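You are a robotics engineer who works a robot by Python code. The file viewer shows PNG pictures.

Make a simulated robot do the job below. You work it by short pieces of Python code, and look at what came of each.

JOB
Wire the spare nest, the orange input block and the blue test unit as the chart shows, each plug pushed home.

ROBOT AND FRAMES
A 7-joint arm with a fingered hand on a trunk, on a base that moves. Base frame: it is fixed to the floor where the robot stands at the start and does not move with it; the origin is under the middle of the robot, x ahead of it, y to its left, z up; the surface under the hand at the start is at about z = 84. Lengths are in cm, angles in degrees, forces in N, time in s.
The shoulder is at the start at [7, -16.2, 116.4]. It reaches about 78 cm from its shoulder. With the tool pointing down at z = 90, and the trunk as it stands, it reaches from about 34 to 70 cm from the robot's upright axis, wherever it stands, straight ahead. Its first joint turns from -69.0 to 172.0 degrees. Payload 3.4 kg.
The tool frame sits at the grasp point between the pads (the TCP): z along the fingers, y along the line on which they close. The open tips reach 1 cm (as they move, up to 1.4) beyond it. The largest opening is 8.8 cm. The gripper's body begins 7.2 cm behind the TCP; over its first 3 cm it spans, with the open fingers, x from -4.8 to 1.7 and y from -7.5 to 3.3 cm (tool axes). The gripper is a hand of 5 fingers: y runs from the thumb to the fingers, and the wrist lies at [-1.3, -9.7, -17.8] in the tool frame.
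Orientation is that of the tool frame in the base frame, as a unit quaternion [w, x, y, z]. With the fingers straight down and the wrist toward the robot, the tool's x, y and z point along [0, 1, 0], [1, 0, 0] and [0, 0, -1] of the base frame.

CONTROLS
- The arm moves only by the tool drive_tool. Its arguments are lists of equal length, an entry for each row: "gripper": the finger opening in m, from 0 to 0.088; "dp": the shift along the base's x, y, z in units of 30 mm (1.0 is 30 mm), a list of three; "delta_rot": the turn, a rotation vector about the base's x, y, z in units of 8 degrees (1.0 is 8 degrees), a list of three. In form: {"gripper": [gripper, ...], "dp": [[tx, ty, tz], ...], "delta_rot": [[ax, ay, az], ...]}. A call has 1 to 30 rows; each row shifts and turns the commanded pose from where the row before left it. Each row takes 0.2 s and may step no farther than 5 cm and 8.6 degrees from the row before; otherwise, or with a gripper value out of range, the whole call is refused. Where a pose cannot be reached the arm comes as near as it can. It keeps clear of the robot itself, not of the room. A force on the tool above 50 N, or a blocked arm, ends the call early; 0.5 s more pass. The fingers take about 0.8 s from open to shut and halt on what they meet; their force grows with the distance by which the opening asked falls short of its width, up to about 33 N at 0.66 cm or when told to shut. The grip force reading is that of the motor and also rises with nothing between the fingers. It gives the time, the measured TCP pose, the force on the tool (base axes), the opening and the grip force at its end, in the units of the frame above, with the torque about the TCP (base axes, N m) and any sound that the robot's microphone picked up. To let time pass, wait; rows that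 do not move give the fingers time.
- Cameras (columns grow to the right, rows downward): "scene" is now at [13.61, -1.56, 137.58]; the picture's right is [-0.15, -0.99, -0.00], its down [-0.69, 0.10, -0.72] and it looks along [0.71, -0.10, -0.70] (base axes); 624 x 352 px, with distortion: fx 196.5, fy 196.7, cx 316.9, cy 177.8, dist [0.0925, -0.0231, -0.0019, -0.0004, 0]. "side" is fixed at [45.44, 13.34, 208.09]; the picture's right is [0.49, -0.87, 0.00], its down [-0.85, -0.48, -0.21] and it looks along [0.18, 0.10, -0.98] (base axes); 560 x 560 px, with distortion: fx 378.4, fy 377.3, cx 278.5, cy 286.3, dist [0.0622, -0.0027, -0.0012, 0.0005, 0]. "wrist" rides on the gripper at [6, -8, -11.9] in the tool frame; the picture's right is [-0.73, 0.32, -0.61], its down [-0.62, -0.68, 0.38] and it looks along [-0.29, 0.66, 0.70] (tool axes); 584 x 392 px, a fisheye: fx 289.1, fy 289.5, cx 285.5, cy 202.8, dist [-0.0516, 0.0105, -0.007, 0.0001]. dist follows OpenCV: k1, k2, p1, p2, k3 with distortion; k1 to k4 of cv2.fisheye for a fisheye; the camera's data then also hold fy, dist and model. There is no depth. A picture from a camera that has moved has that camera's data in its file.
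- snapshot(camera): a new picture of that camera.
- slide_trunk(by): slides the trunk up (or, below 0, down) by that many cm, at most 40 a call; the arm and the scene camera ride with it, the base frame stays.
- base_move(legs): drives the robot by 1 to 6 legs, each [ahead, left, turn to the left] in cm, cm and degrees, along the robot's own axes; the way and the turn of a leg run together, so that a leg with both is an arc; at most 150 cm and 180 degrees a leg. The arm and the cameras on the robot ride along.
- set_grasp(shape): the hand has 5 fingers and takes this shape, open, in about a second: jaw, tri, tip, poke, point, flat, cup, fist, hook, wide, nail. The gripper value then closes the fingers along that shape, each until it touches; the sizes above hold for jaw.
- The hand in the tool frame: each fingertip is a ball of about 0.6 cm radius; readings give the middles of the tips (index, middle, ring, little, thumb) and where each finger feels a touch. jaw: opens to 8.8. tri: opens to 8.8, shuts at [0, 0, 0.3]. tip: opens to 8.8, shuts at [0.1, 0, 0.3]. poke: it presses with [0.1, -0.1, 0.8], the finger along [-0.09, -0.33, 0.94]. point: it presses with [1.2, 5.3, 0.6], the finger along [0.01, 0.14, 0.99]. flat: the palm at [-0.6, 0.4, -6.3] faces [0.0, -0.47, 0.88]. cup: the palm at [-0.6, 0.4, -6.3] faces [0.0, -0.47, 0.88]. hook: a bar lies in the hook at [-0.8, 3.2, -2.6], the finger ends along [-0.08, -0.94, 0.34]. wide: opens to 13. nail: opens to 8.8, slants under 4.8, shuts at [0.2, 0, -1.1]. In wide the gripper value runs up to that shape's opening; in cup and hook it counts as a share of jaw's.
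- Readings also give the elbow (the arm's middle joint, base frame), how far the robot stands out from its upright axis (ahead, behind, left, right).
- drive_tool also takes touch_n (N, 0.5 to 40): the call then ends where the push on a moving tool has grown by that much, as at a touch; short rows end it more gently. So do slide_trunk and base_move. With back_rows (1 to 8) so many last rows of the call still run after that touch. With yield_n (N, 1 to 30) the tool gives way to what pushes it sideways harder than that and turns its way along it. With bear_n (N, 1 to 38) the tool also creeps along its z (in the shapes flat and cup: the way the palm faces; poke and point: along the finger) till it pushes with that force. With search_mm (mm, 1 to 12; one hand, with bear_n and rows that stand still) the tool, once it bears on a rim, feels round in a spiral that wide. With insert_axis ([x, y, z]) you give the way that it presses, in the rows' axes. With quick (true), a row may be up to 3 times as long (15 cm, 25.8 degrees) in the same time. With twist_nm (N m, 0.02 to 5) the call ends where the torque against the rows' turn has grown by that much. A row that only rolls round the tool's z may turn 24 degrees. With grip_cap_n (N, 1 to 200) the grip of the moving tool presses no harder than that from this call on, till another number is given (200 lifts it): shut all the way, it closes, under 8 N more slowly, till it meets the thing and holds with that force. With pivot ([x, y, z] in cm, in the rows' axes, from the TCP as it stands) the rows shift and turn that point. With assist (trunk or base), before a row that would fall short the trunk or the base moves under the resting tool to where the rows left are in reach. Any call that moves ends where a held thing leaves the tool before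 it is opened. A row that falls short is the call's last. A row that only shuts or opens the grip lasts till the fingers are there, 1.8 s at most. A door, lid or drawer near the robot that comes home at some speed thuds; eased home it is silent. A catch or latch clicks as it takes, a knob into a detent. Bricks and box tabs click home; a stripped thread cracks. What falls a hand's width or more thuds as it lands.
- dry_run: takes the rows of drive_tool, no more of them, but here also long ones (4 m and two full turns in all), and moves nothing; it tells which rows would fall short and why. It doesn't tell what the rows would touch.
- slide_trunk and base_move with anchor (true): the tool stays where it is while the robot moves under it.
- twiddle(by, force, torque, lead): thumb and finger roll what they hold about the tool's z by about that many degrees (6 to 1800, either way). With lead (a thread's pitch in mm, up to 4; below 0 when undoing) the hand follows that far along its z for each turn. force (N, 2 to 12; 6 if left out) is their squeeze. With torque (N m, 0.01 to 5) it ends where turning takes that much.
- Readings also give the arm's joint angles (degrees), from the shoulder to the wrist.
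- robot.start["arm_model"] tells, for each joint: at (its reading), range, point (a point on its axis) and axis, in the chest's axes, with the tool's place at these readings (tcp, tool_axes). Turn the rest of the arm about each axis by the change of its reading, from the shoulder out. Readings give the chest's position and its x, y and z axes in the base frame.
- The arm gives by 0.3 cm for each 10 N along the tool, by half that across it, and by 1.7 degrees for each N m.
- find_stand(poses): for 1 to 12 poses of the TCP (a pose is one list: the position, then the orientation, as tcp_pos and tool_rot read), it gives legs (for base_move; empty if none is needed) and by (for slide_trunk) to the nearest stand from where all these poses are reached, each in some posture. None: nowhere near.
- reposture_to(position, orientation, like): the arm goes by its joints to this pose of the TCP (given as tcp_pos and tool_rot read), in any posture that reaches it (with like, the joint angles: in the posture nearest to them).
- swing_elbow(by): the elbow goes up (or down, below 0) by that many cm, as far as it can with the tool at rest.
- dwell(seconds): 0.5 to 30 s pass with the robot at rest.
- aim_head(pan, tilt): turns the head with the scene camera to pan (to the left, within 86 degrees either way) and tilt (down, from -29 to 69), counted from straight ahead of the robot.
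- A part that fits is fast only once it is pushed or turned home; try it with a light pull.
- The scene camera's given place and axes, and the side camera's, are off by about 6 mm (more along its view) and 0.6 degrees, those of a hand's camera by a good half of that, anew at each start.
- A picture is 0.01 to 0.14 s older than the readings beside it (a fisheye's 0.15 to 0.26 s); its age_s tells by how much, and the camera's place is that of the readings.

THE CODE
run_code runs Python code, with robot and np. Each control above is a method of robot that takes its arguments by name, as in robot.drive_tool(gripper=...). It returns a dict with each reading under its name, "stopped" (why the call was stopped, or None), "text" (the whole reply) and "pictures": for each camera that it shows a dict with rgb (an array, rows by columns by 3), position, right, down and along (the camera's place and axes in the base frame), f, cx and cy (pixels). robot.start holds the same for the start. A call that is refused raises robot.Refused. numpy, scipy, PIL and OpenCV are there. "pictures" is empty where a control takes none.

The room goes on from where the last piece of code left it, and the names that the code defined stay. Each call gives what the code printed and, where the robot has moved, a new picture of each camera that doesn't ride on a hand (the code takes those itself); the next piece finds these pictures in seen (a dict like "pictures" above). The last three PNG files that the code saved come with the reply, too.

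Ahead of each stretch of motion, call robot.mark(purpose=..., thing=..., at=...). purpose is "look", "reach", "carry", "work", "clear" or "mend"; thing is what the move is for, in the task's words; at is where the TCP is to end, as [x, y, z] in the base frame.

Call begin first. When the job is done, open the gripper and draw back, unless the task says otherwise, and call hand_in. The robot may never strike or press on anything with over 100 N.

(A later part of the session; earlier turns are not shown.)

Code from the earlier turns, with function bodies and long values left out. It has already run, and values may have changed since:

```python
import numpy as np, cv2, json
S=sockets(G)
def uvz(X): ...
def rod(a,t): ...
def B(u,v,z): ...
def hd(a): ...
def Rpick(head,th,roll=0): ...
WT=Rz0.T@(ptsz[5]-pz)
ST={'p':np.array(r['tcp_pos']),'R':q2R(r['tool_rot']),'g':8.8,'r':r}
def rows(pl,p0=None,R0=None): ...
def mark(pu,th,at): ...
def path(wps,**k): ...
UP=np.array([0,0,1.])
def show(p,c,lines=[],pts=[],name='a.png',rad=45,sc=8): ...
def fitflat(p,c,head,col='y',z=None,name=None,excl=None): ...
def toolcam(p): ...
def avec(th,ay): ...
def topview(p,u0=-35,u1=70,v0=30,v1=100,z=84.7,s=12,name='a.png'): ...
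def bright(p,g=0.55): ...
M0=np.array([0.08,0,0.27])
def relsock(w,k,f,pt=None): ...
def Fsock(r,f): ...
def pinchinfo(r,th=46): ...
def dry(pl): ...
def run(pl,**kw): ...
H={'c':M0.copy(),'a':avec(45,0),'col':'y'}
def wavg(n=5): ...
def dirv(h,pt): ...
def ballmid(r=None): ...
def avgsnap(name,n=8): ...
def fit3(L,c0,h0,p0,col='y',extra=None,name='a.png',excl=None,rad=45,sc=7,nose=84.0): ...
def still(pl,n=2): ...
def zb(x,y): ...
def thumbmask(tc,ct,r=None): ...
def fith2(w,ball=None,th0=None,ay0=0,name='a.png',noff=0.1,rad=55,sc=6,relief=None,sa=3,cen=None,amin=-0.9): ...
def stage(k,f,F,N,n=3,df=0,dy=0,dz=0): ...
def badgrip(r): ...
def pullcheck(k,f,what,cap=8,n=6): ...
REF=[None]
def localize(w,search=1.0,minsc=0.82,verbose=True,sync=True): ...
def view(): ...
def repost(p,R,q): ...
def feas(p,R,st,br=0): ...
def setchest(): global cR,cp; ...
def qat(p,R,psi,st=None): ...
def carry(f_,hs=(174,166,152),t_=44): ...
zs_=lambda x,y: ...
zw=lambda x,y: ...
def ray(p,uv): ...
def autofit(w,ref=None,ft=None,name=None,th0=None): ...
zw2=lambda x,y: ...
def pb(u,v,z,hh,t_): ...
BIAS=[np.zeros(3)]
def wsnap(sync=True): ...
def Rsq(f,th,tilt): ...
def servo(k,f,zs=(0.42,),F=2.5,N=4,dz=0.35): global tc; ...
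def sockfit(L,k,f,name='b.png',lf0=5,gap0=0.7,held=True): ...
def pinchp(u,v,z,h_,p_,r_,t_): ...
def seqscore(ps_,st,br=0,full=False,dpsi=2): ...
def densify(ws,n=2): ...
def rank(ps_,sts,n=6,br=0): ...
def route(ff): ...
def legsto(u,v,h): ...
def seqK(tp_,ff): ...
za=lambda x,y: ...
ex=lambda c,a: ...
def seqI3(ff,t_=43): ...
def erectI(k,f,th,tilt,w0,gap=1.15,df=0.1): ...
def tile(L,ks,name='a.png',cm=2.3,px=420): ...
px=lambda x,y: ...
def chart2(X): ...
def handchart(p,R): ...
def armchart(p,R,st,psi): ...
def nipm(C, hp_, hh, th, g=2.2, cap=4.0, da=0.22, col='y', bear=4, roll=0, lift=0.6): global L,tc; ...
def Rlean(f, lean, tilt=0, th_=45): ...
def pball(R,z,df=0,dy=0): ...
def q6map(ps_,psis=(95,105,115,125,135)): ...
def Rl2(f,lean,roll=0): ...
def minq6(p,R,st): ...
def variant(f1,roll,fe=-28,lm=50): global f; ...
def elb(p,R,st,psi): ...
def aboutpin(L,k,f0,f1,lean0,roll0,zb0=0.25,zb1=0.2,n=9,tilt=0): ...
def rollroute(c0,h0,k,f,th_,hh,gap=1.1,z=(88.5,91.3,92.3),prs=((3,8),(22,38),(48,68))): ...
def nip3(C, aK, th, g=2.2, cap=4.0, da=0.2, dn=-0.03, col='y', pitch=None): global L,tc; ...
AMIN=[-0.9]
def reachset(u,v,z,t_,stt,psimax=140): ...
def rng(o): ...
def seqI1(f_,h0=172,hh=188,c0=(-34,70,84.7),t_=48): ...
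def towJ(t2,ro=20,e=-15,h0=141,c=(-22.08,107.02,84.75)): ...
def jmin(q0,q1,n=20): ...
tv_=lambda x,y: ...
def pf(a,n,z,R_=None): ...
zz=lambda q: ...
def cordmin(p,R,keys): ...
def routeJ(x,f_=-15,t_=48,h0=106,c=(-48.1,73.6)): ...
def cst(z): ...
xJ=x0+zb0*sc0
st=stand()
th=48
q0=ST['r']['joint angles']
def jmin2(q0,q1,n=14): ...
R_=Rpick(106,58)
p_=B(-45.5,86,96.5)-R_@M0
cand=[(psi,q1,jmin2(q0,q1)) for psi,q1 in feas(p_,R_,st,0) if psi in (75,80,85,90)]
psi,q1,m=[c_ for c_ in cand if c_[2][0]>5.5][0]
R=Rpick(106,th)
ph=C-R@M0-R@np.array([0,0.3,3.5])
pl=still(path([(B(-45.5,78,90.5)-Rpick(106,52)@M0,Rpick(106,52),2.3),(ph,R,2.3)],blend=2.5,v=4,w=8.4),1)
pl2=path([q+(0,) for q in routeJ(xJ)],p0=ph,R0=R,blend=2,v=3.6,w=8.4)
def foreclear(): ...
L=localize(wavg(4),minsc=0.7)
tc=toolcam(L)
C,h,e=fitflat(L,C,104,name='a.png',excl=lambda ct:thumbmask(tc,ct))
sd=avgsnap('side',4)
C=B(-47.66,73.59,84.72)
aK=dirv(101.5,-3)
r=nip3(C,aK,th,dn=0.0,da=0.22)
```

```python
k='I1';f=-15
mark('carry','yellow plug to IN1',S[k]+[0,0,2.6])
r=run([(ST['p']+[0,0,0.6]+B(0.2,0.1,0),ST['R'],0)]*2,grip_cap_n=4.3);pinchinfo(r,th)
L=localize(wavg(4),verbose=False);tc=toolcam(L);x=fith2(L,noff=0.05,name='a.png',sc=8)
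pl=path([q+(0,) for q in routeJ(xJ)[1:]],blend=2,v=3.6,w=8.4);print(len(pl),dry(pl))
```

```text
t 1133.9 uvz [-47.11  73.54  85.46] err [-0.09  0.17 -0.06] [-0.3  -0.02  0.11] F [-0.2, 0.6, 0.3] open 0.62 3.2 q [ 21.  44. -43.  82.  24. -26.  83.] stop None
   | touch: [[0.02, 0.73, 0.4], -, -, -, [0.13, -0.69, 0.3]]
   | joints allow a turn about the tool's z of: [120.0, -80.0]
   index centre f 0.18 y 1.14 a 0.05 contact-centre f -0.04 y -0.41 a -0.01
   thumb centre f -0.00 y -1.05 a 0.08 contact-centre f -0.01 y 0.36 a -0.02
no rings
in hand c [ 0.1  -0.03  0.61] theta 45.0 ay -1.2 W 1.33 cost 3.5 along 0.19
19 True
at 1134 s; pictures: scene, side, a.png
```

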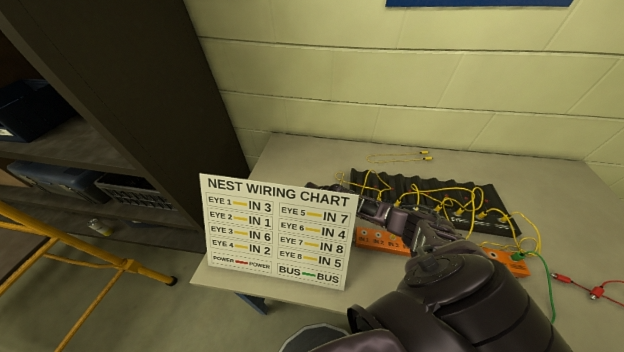

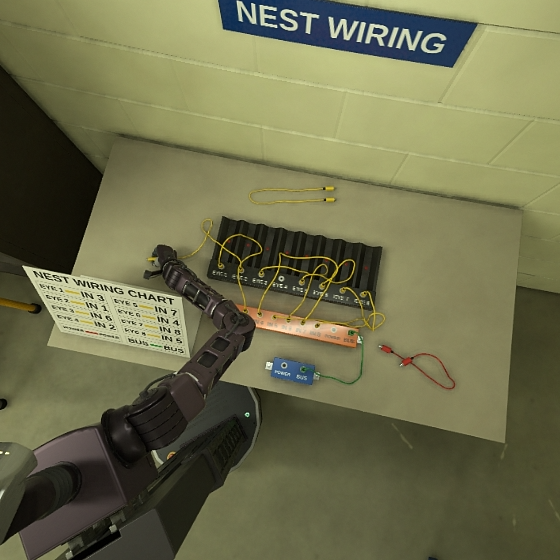

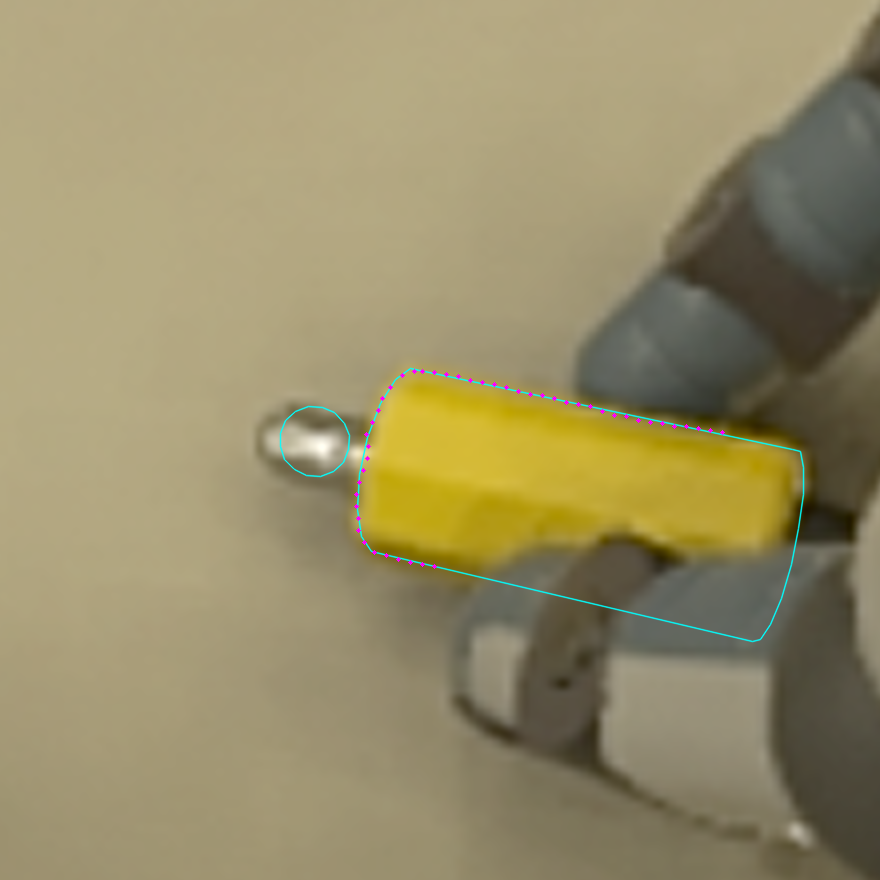

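```python
x=fith2(L,ball=zb(297,440),noff=0.05,name=None,sa=2.5);Href=(H['c'].copy(),H['a'].copy());AMIN[0]=-0.9
th=46;tl=float(np.clip(-x[4]*0.6,0,4))
ws=routeJ(xJ,f,th)[1:-2]
pl,ph,Rh=erectI(k,f,th,tl,ws,gap=1.15,df=0.1)
print(len(pl),uvz(Rh@H['a']),min(handchart(p,R_) for p,R_,_ in pl));assert abs(x[3]-46)<7 and dry(pl)
REF[0]=None;SV=[];BIAS[0]=np.zeros(3)
r=run(pl,grip_cap_n=4.4);print(foreclear())
L=servo(k,f,F=2.0,N=4.6,dz=0.28)
for i,(w_,r_) in enumerate(SV[-2:]): autofit(w_,ft=r_['fingertips'],name='bc'[i]+'.png')
```

```text
in hand c [ 0.12 -0.05  0.6 ] theta 50.6 ay -5.1 W 1.32 cost 6.2 along 0.19
20 [ 0.01 -0.09 -1.  ] (3.2, 'palm')
t 1139.2 uvz [-22.78  62.04  90.73] err [-0.1   0.13  0.09] [ 0.08 -0.21 -0.2 ] F [0.5, 0.9, -0.1] open 0.58 3.2 q [-45.  26.  15. 130.   6. -30. -31.] stop None
   | touch: [[-0.01, 0.65, 0.46], -, -, -, [0.09, -0.68, 0.31]]
   | joints allow a turn about the tool's z of: [20.0, -90.0]
(array([  1.,  29., 108.]), array([-16.,  48., 103.]), 8.8)
rings ['I1', 'I2'] letters 0 shift uvz [-0.4  -0.09 -0.24] rot [-0.01  0.    0.01] rms px 0.07
t 1139.2 pivot 12.1 lean f 16 y 1 ball [-0.56  0.48  0.93] cost 8.5
t 1141.1 uvz [-22.12  62.46  90.06] err [ 0.16 -0.42  0.14] [ 0.02  0.04 -0.09] F [0.5, 0.1, -0.4] open 0.58 3.3 q [-45.  26.  16. 128.   7. -29. -31.] stop None
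   | touch: [[-0.02, 0.68, 0.34], -, -, -, [0.14, -0.66, 0.38]]
   | joints allow a turn about the tool's z of: [30.0, -100.0]
rings ['I2'] letters 4 shift uvz [-0.37  0.01 -0.22] rot [ 0.03 -0.    0.  ] rms px 0.07
t 1141.1 pivot 10.3 lean f 14 y 1 ball [ 0.18 -0.04  0.36] cost 8.9
t 1141.8 uvz [-22.12  62.37  90.02] err [ 0.13 -0.41  0.22] [ 0.01  0.07 -0.06] F [0.1, -0.5, 0.1] open 0.58 3.5 q [-46.  26.  16. 128.   7. -29. -31.] stop None
   | touch: [[0.07, 0.79, 0.39], -, -, -, [0.1, -0.73, 0.23]]
   | joints allow a turn about the tool's z of: [30.0, -100.0]
t 1142.8 uvz [-22.13  62.36  89.77] err [ 0.12 -0.41  0.25] [-0.04 -0.15  0.04] F [0.4, 0.3, 2.5] open 0.59 3.3 q [-45.  26.  15. 127.   6. -28. -31.] stop None
   | mean force: [0.9, -0.06, 1.9]
   | touch: [[0.01, 0.77, 0.44], -, -, -, [0.0, -0.69, 0.36]]
   | joints allow a turn about the tool's z of: [30.0, -100.0]
   index centre f 0.18 y 1.14 a 0.06 contact-centre f -0.01 y -0.37 a 0.01
   thumb centre f 0.11 y -1.08 a 0.05 contact-centre f 0.01 y 0.39 a -0.05
rings ['I2'] letters 4 shift uvz [-0.4  -0.04 -0.1 ] rot [ 0.05  0.02 -0.01] rms px 0.05
F [ 0.9  -0.09  1.9 ] pinch [0.5  0.11 2.33]
at 1143 s; pictures: scene, side, a.png, b.png, c.png
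```

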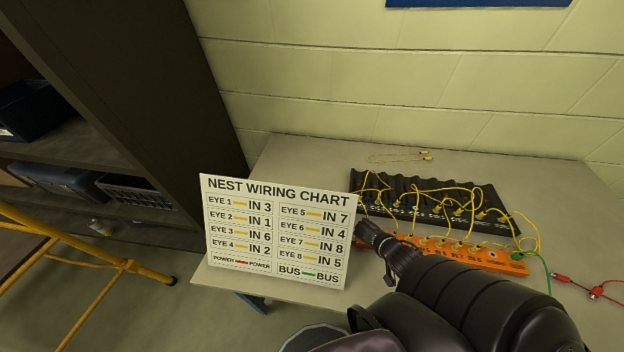

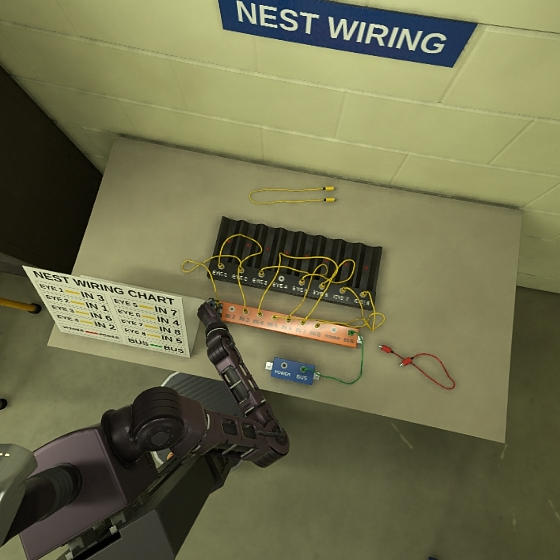

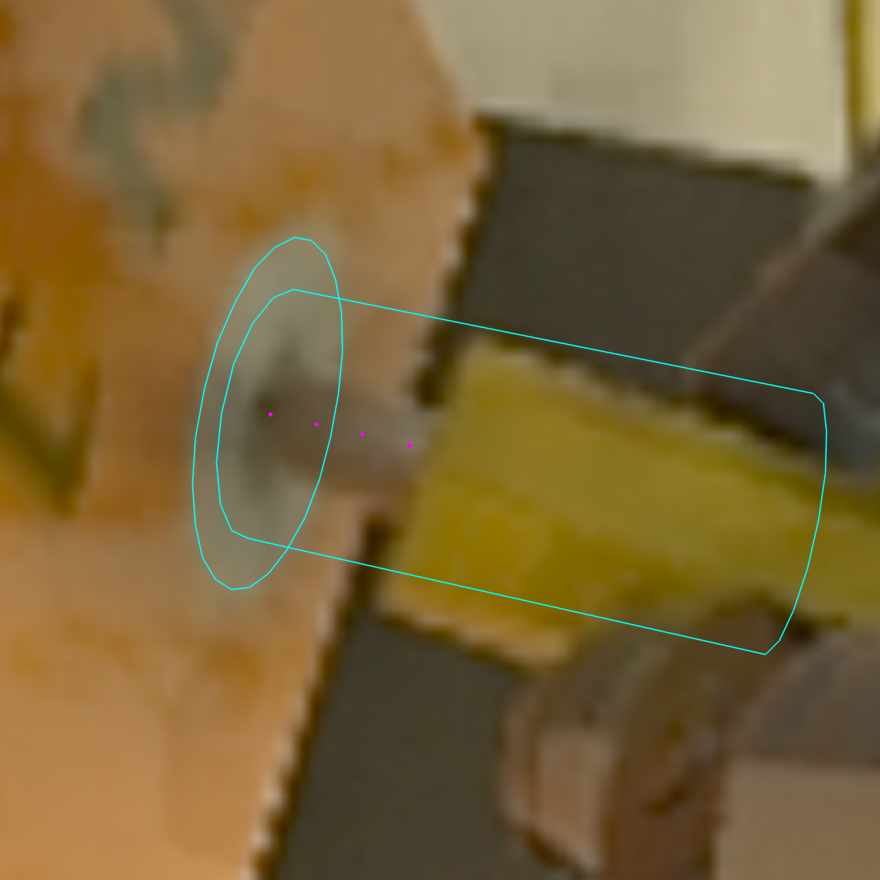

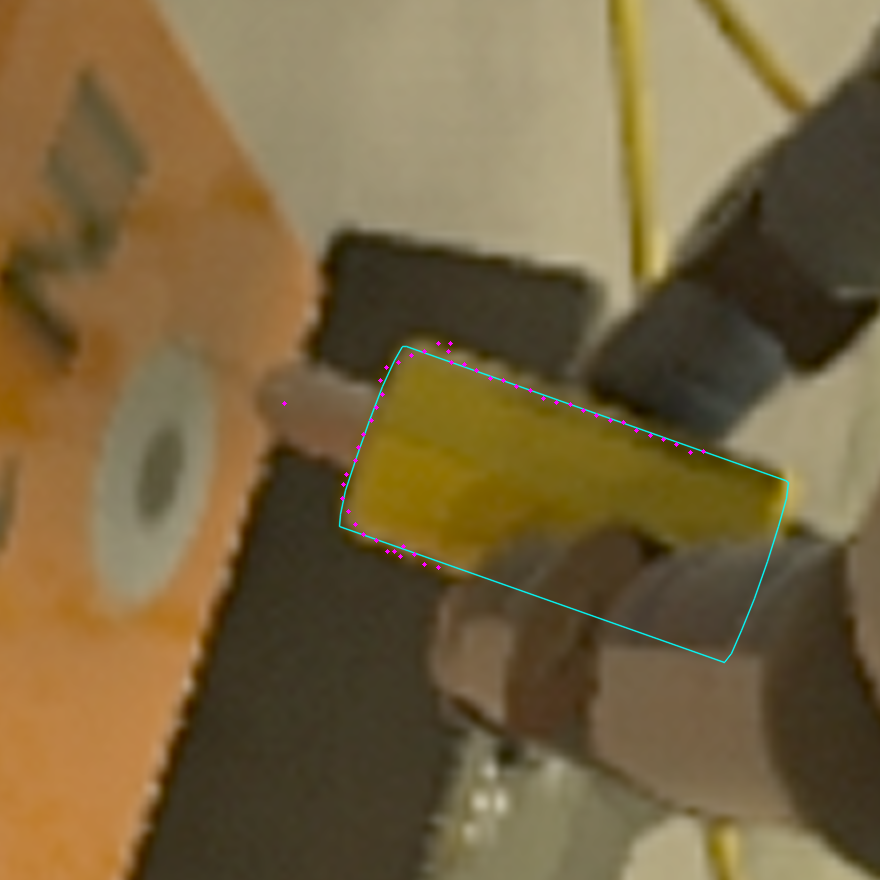

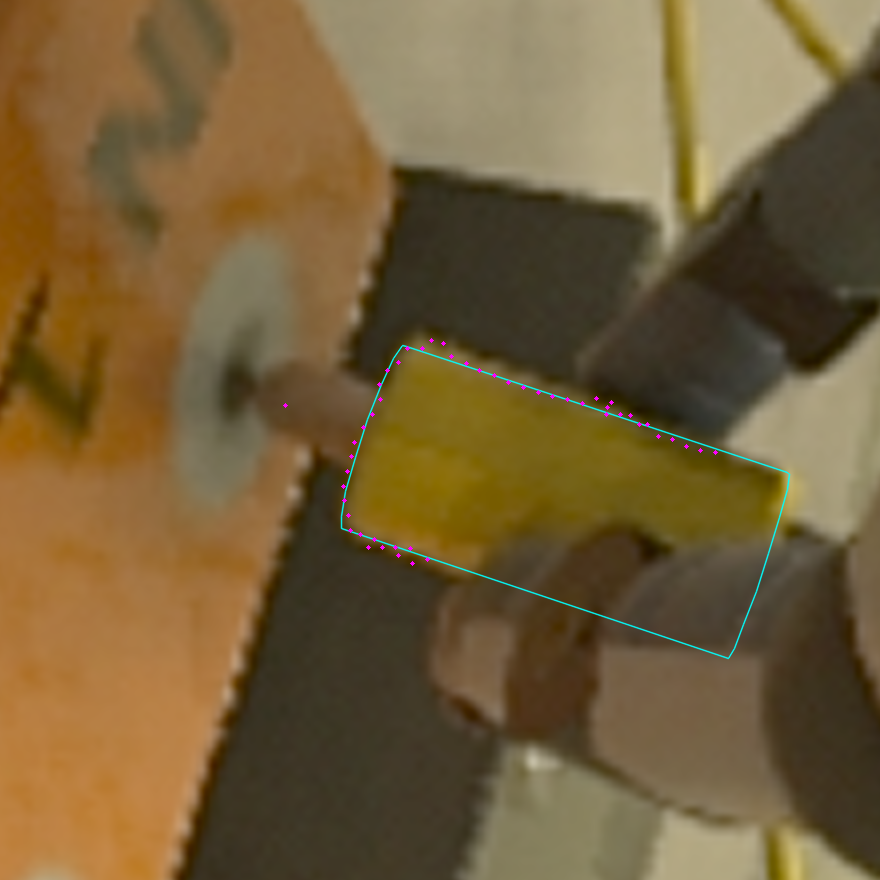

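```python
c,a,x=sockfit(L,k,f,lf0=12,gap0=0.85,name='c.png')
def straighten(L,k,f,x,dth,F=2.2,N=5,n=4,frac=1.0):
    # x from sockfit: lean f, lean y; turns the hand by dth with the plug, the pinch goes over the hole
    b=ballmid();d=relsock(L,k,f,b);hgt=d[2]-0.15;sf=-np.tan(np.radians(x[0]))*hgt*frac;sy=-np.tan(np.radians(x[1]))*hgt*frac;dz=hgt*(1/np.cos(np.radians(np.hypot(*x[:2])))-1)
    R0=ST['R'];c0=ST['p']+R0@b;pl=[]
    for s in np.arange(1,n+1)/n:
        R=rod(hd(f+90),np.radians(-dth*s))@R0;pl.append((c0+(hd(f)*sf+hd(f+90)*sy)*s+UP*dz*(1-(1-s)**2)*0.6-R@b,R,0))
    print('shift',round(sf,2),round(sy,2),'chart',handchart(*pl[-1][:2]));r=run(still(pl,1),bear_n=F,insert_axis=[0,0,-1],grip_cap_n=N);pinchinfo(r,th);return r
mark('work','yellow plug into IN1',S[k]+[0,0,1.5])
r=straighten(L,k,f,x,min(7,x[0]*0.5),frac=0.9);L=view();c,a,x=sockfit(L,k,f,lf0=2,gap0=0.8)
```

```text
lean f 19.4 y 2.8 gap 0.81 | plug axis off pinch f 0.29 y -0.01, centre ahead 0.20 cost 8.7
shift -0.69 -0.1 chart (2.9, 'palm')
t 1144.4 uvz [-22.29  61.62  89.82] err [ 0.08 -0.32  0.18] [-0.08  0.07  0.12] F [0.7, -0.5, 0.1] open 0.71 3.0 q [-46.  19.  15. 126.  -2. -22. -35.] stop None
   | touch: [[0.06, 0.72, 0.38], -, -, -, [0.13, -0.72, 0.28]]
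   | joints allow a turn about the tool's z of: [20.0, -90.0]
   index centre f 0.18 y 1.14 a 0.06 contact-centre f -0.08 y -0.42 a 0.00
   thumb centre f 0.04 y -1.02 a 0.04 contact-centre f -0.07 y 0.30 a 0.00
rings ['I2'] letters 4 shift uvz [-0.33 -0.01 -0.21] rot [0.08 0.01 0.  ] rms px 0.09
F [ 0.68 -0.53  0.1 ] pinch [-0.25  0.09  2.34]
lean f 1.5 y 2.0 gap 0.72 | plug axis off pinch f 0.32 y -0.03, centre ahead 0.26 cost 8.4
at 1144 s; pictures: scene, side, c.png, a.png, b.png
```

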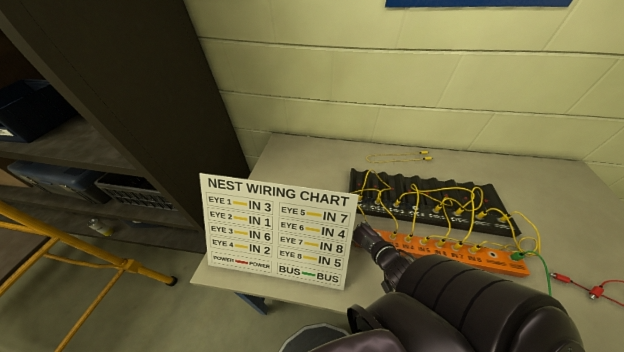

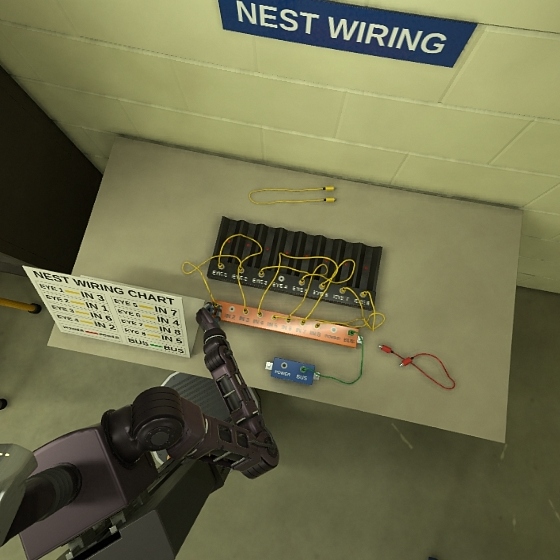

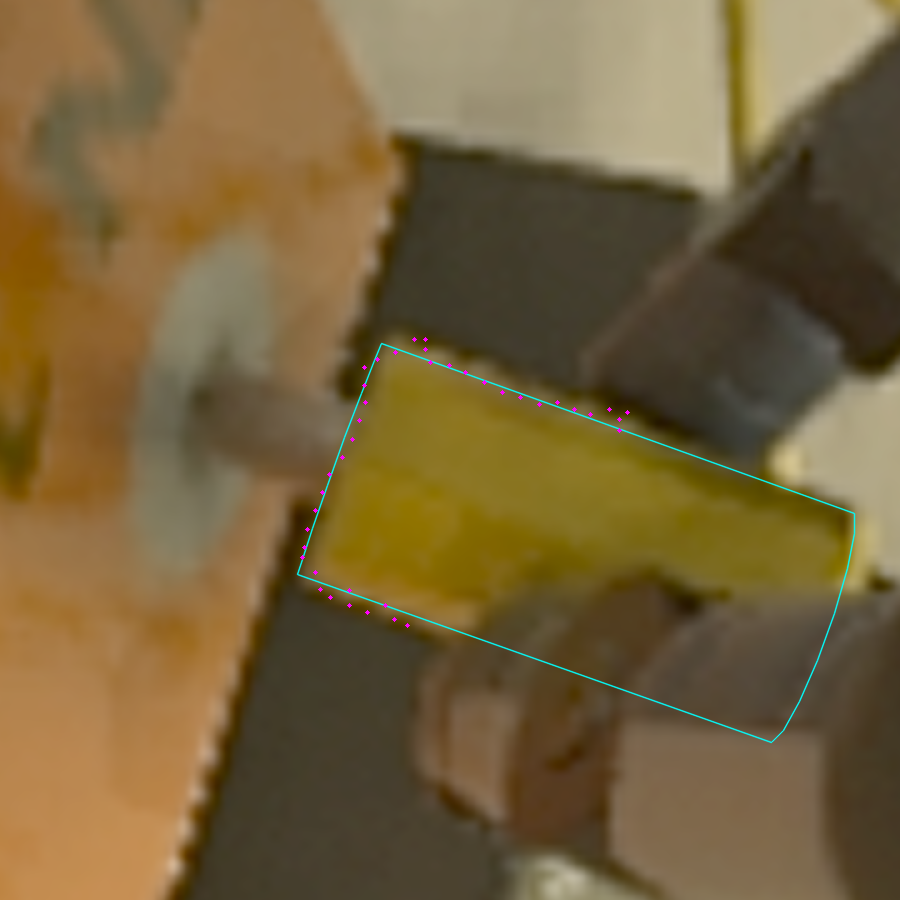

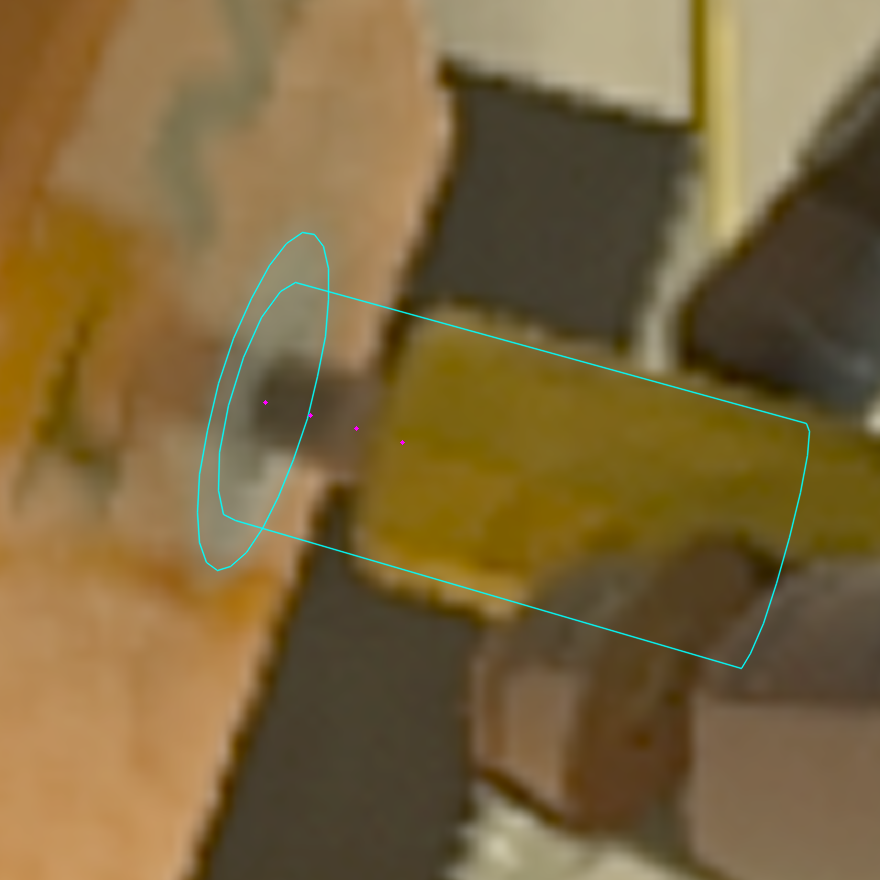

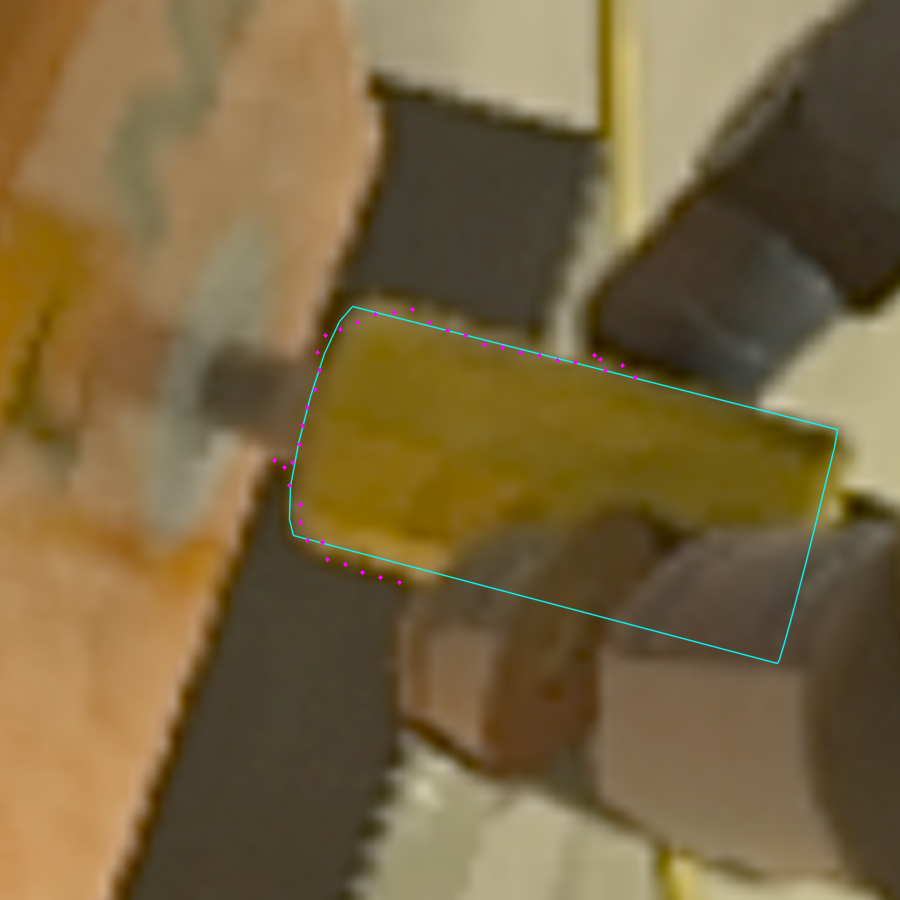

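```python
th=52;tc=toolcam(L);show(bright(tc,0.7),M0+avec(46,0)*1.2,[],[],'c.png',rad=55,sc=8)
r=stage(k,f,6,6,n=3,df=0.08,dy=-0.03,dz=0.25);L=view();c,a,x=sockfit(L,k,f,lf0=2,gap0=0.7)
```

```text
t 1145.5 uvz [-22.32  61.75  89.6 ] err [ 0.12 -0.28  0.29] [ 0.18 -0.26 -0.  ] F [0.4, 0.0, 5.5] open 0.58 5.7 q [-45.  19.  15. 126.  -2. -21. -35.] stop None
   | mean force: [-0.05, 0.3, 4.43]
   | touch: [[0.0, 0.72, 0.37], -, -, -, [0.07, -0.65, 0.35]]
   | joints allow a turn about the tool's z of: [20.0, -90.0]
   index centre f 0.10 y 1.09 a 0.09 contact-centre f 0.02 y -0.37 a -0.10
   thumb centre f 0.06 y -0.99 a -0.09 contact-centre f 0.01 y 0.34 a 0.13
no rings
F [-0.04  0.3   4.43] pinch [-0.08 -0.23  2.37]
lean f 12.4 y -5.6 gap 0.89 | plug axis off pinch f 0.58 y -0.02, centre ahead 0.07 cost 13.7
at 1146 s; pictures: scene, side, c.png, a.png, b.png
```

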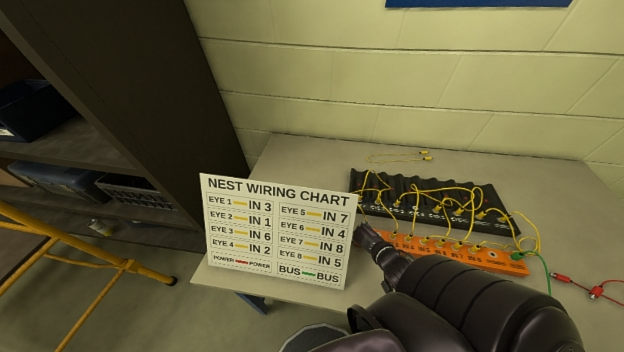

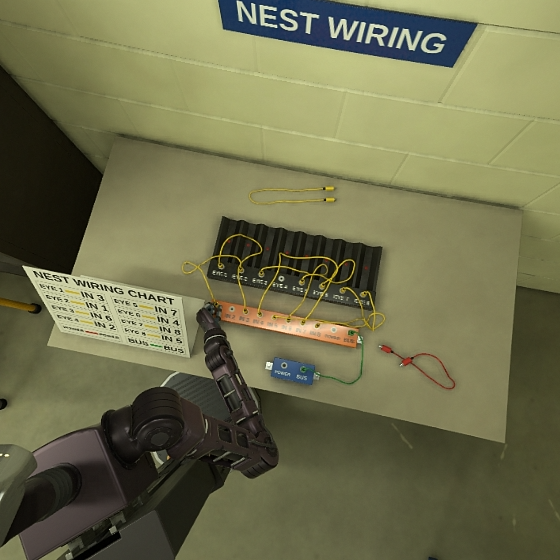

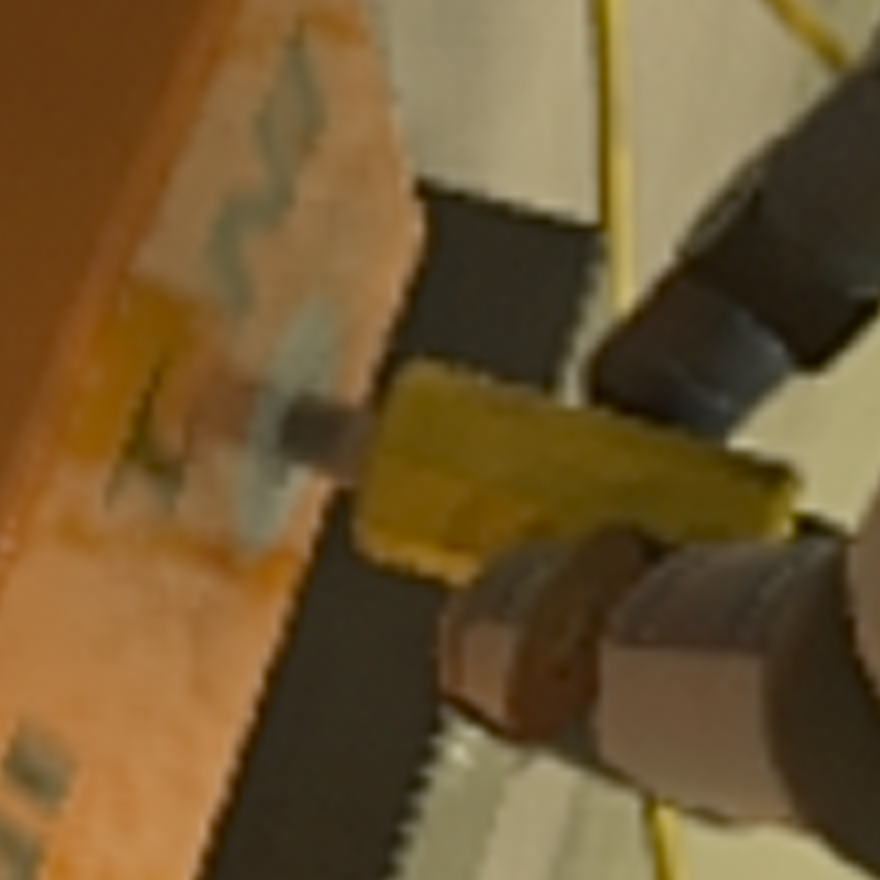

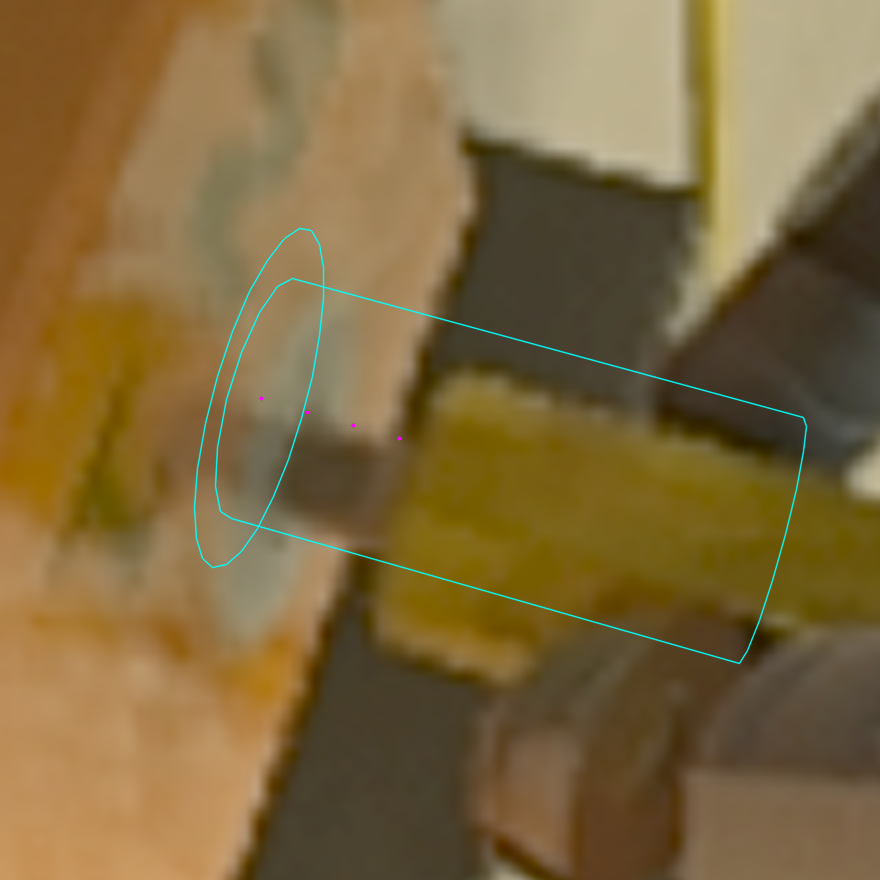

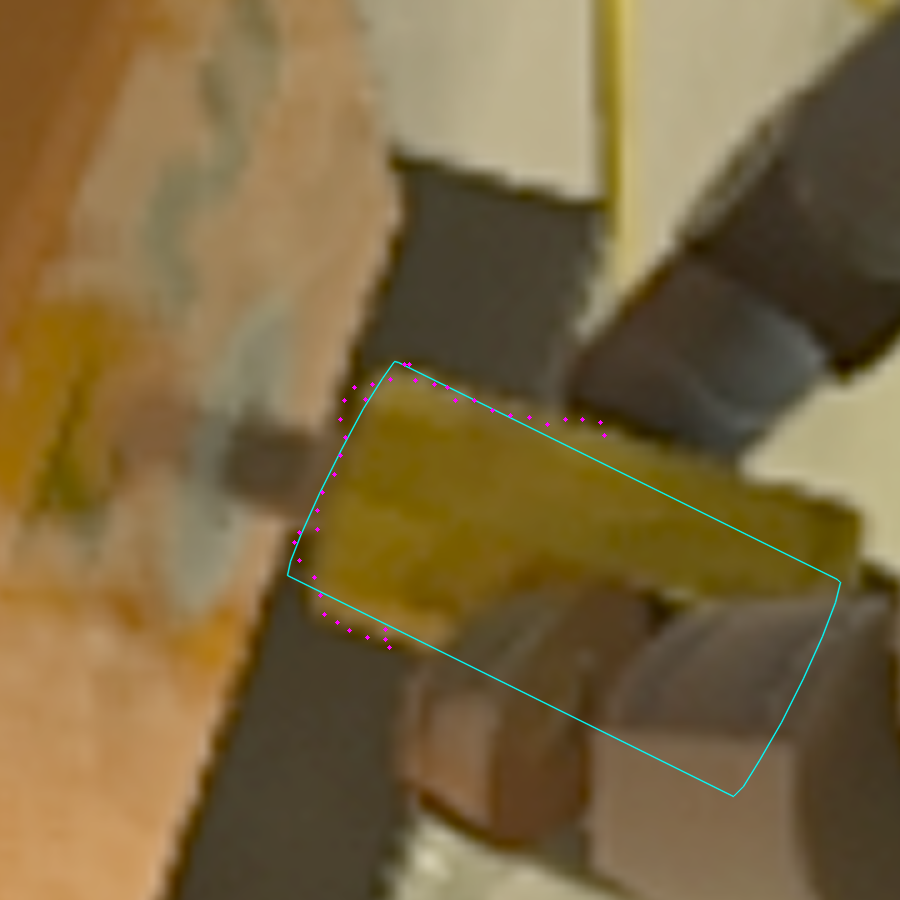

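```python
BIAS[0]=B(-0.36,0.0,0)+[0,0,-0.2];REF[0]=None
def seat2(k,f,stages=((9,7.8,3,.22),(13,10,3,.25),(19,14,5,.25))):
    for F,N,n,dz in stages:
        Fs=Fsock(ST['r'],f);df,dy=np.clip(np.sign(Fs[:2])*np.maximum(np.abs(Fs[:2])-0.6,0)*0.04,-0.08,0.08)
        r=stage(k,f,F,N,n=n,df=df,dy=dy,dz=dz);L=view()
        if 'snap' in r['text'] or 'click' in r['text']: print('SNAP');return True,L
        if badgrip(r) or r['stopped']: print('bad grip or stop');return False,L
        if np.hypot(*Fsock(r,f)[:2])>3.5: print('side force');return False,L
    return False,L
ok,L=seat2(k,f);print(ok)
```

```text
t 1146.3 uvz [-22.37  61.6   89.29] err [-0.16  0.01 -0.09] [-0.1  -0.   -0.05] F [-0.8, 0.0, 6.6] open 0.59 8.1 q [-45.  19.  14. 125.  -2. -21. -35.] stop None
   | mean force: [0.29, 0.16, 6.86]
   | touch: [[0.01, 0.83, 0.36], -, -, -, [0.03, -0.59, 0.32]]
   | joints allow a turn about the tool's z of: [20.0, -90.0]
   index centre f 0.13 y 1.16 a -0.01 contact-centre f -0.02 y -0.33 a 0.01
   thumb centre f 0.06 y -0.99 a -0.09 contact-centre f 0.01 y 0.40 a 0.08
rings ['I2'] letters 0 shift uvz [ 0.06 -0.01 -0.01] rot [-0.  0. -0.] rms px 0.01
F [0.3  0.15 6.86] pinch [-0.26  0.15  1.97]
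t 1147.2 uvz [-22.16  61.74  89.06] err [ 0.23 -0.49  0.21] [ 0.13  0.03 -0.09] F [-0.3, -0.6, 12.2] open 0.56 9.4 q [-45.  18.  14. 124.  -2. -20. -35.] stop None
   | mean force: [-0.04, -0.4, 10.74]
   | touch: [[0.1, 0.8, 0.41], -, -, -, [-0.03, -0.61, 0.31]]
   | joints allow a turn about the tool's z of: [20.0, -90.0]
   index centre f 0.14 y 1.12 a 0.07 contact-centre f -0.04 y -0.32 a 0.03
   thumb centre f -0.01 y -0.88 a -0.18 contact-centre f 0.11 y 0.27 a 0.11
rings ['I2'] letters 0 shift uvz [-0.04  0.02  0.08] rot [-0.01 -0.    0.  ] rms px 0.02
F [-0.05 -0.4  10.74] pinch [-0.16  0.2   1.77]
t 1148.6 uvz [-22.28  61.69  88.47] err [ 0.02 -0.41 -0.18] [ 0.02 -0.06  0.24] F [-1.1, -1.7, 14.1] open 0.55 14.4 q [-44.  18.  14. 123.  -3. -19. -35.] stop None
   | mean force: [-0.5, -1.36, 13.09]
   | touch: [[0.11, 0.68, 0.39], -, -, -, [-0.01, -0.62, 0.3]]
   | joints allow a turn about the tool's z of: [20.0, -90.0]
   | heard: snap
   index centre f 0.04 y 0.92 a 0.09 contact-centre f 0.04 y -0.24 a 0.00
   thumb centre f 0.11 y -1.02 a -0.04 contact-centre f -0.03 y 0.40 a -0.01
no rings
F [-0.55 -1.34 13.09] pinch [-0.19  0.    1.03]
SNAP
True
at 1149 s; pictures: scene, side, a.png
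```

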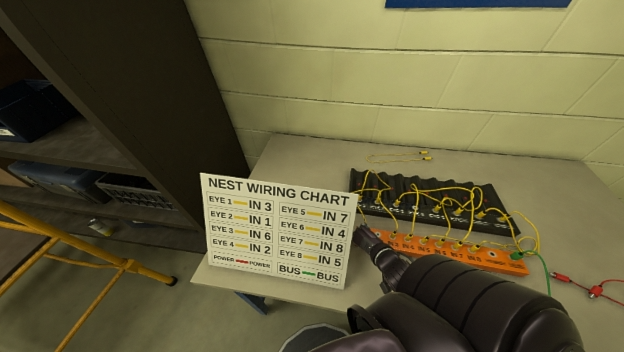

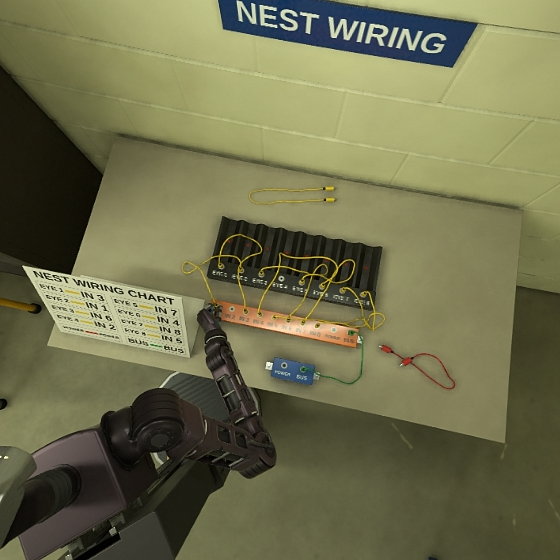

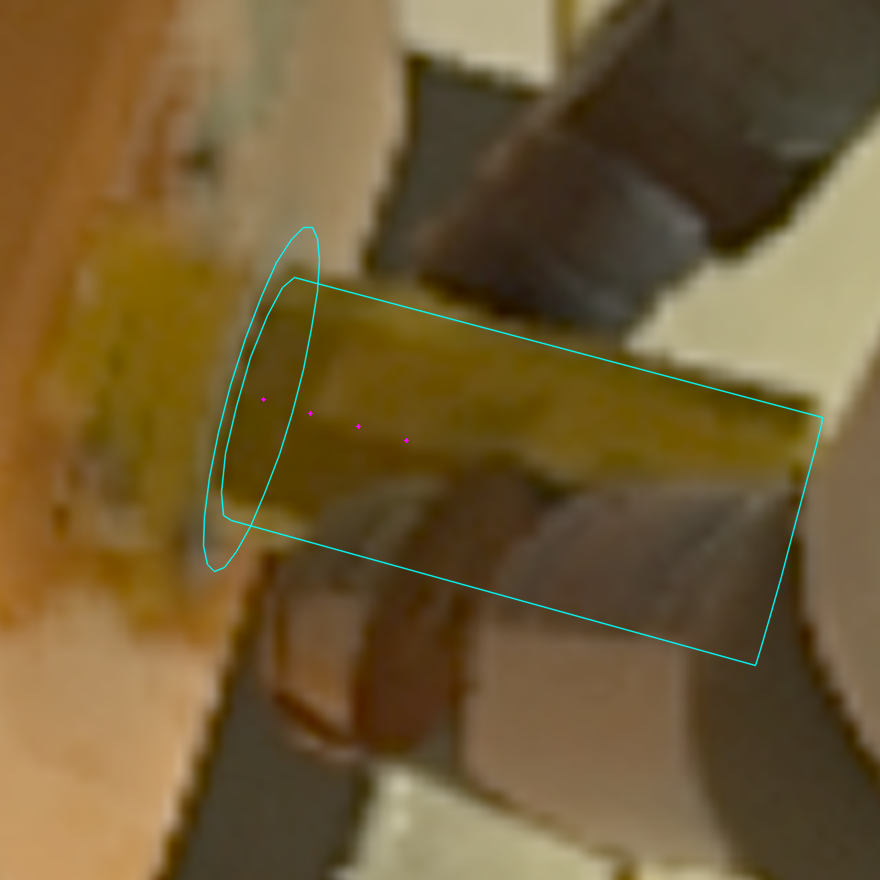

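```python
L=pullcheck(k,f,'IN1',cap=9,n=5);L=view()
sd=avgsnap('side',6);topview(sd,-45,45,45,116,z=85,s=12,name='b.png')
sc_=avgsnap('scene',6);show(bright(sc_,0.8),B(-5,78,88),name='c.png',rad=75,sc=7)
```

```text
t 1149.9 uvz [-22.14  61.92  89.35] err [ 0.26 -0.07  0.27] [-0.26  0.36 -0.25] F [1.0, 0.0, -5.4] open 0.53 8.9 q [-45.  19.  15. 126.  -2. -22. -35.] stop None
   | mean force: [0.57, -0.99, -5.08]
   | touch: [[0.07, 0.69, 0.28], -, -, -, [0.64, -0.67, 0.37]]
   | joints allow a turn about the tool's z of: [20.0, -90.0]
   index centre f 0.07 y 0.91 a 0.06 contact-centre f -0.06 y -0.22 a -0.06
   thumb centre f -0.27 y -1.05 a 0.42 contact-centre f 0.00 y 0.38 a 0.08
pull F [1.0, 0.0, -5.4] pinch [-0.14 -0.07  1.65]
rings ['I2'] letters 0 shift uvz [-0.01 -0.01 -0.04] rot [ 0.  0. -0.] rms px 0.01
F [ 0.53 -1.01 -5.08] pinch [-0.14 -0.07  1.65]
at 1150 s; pictures: scene, side, a.png, b.png, c.png
```

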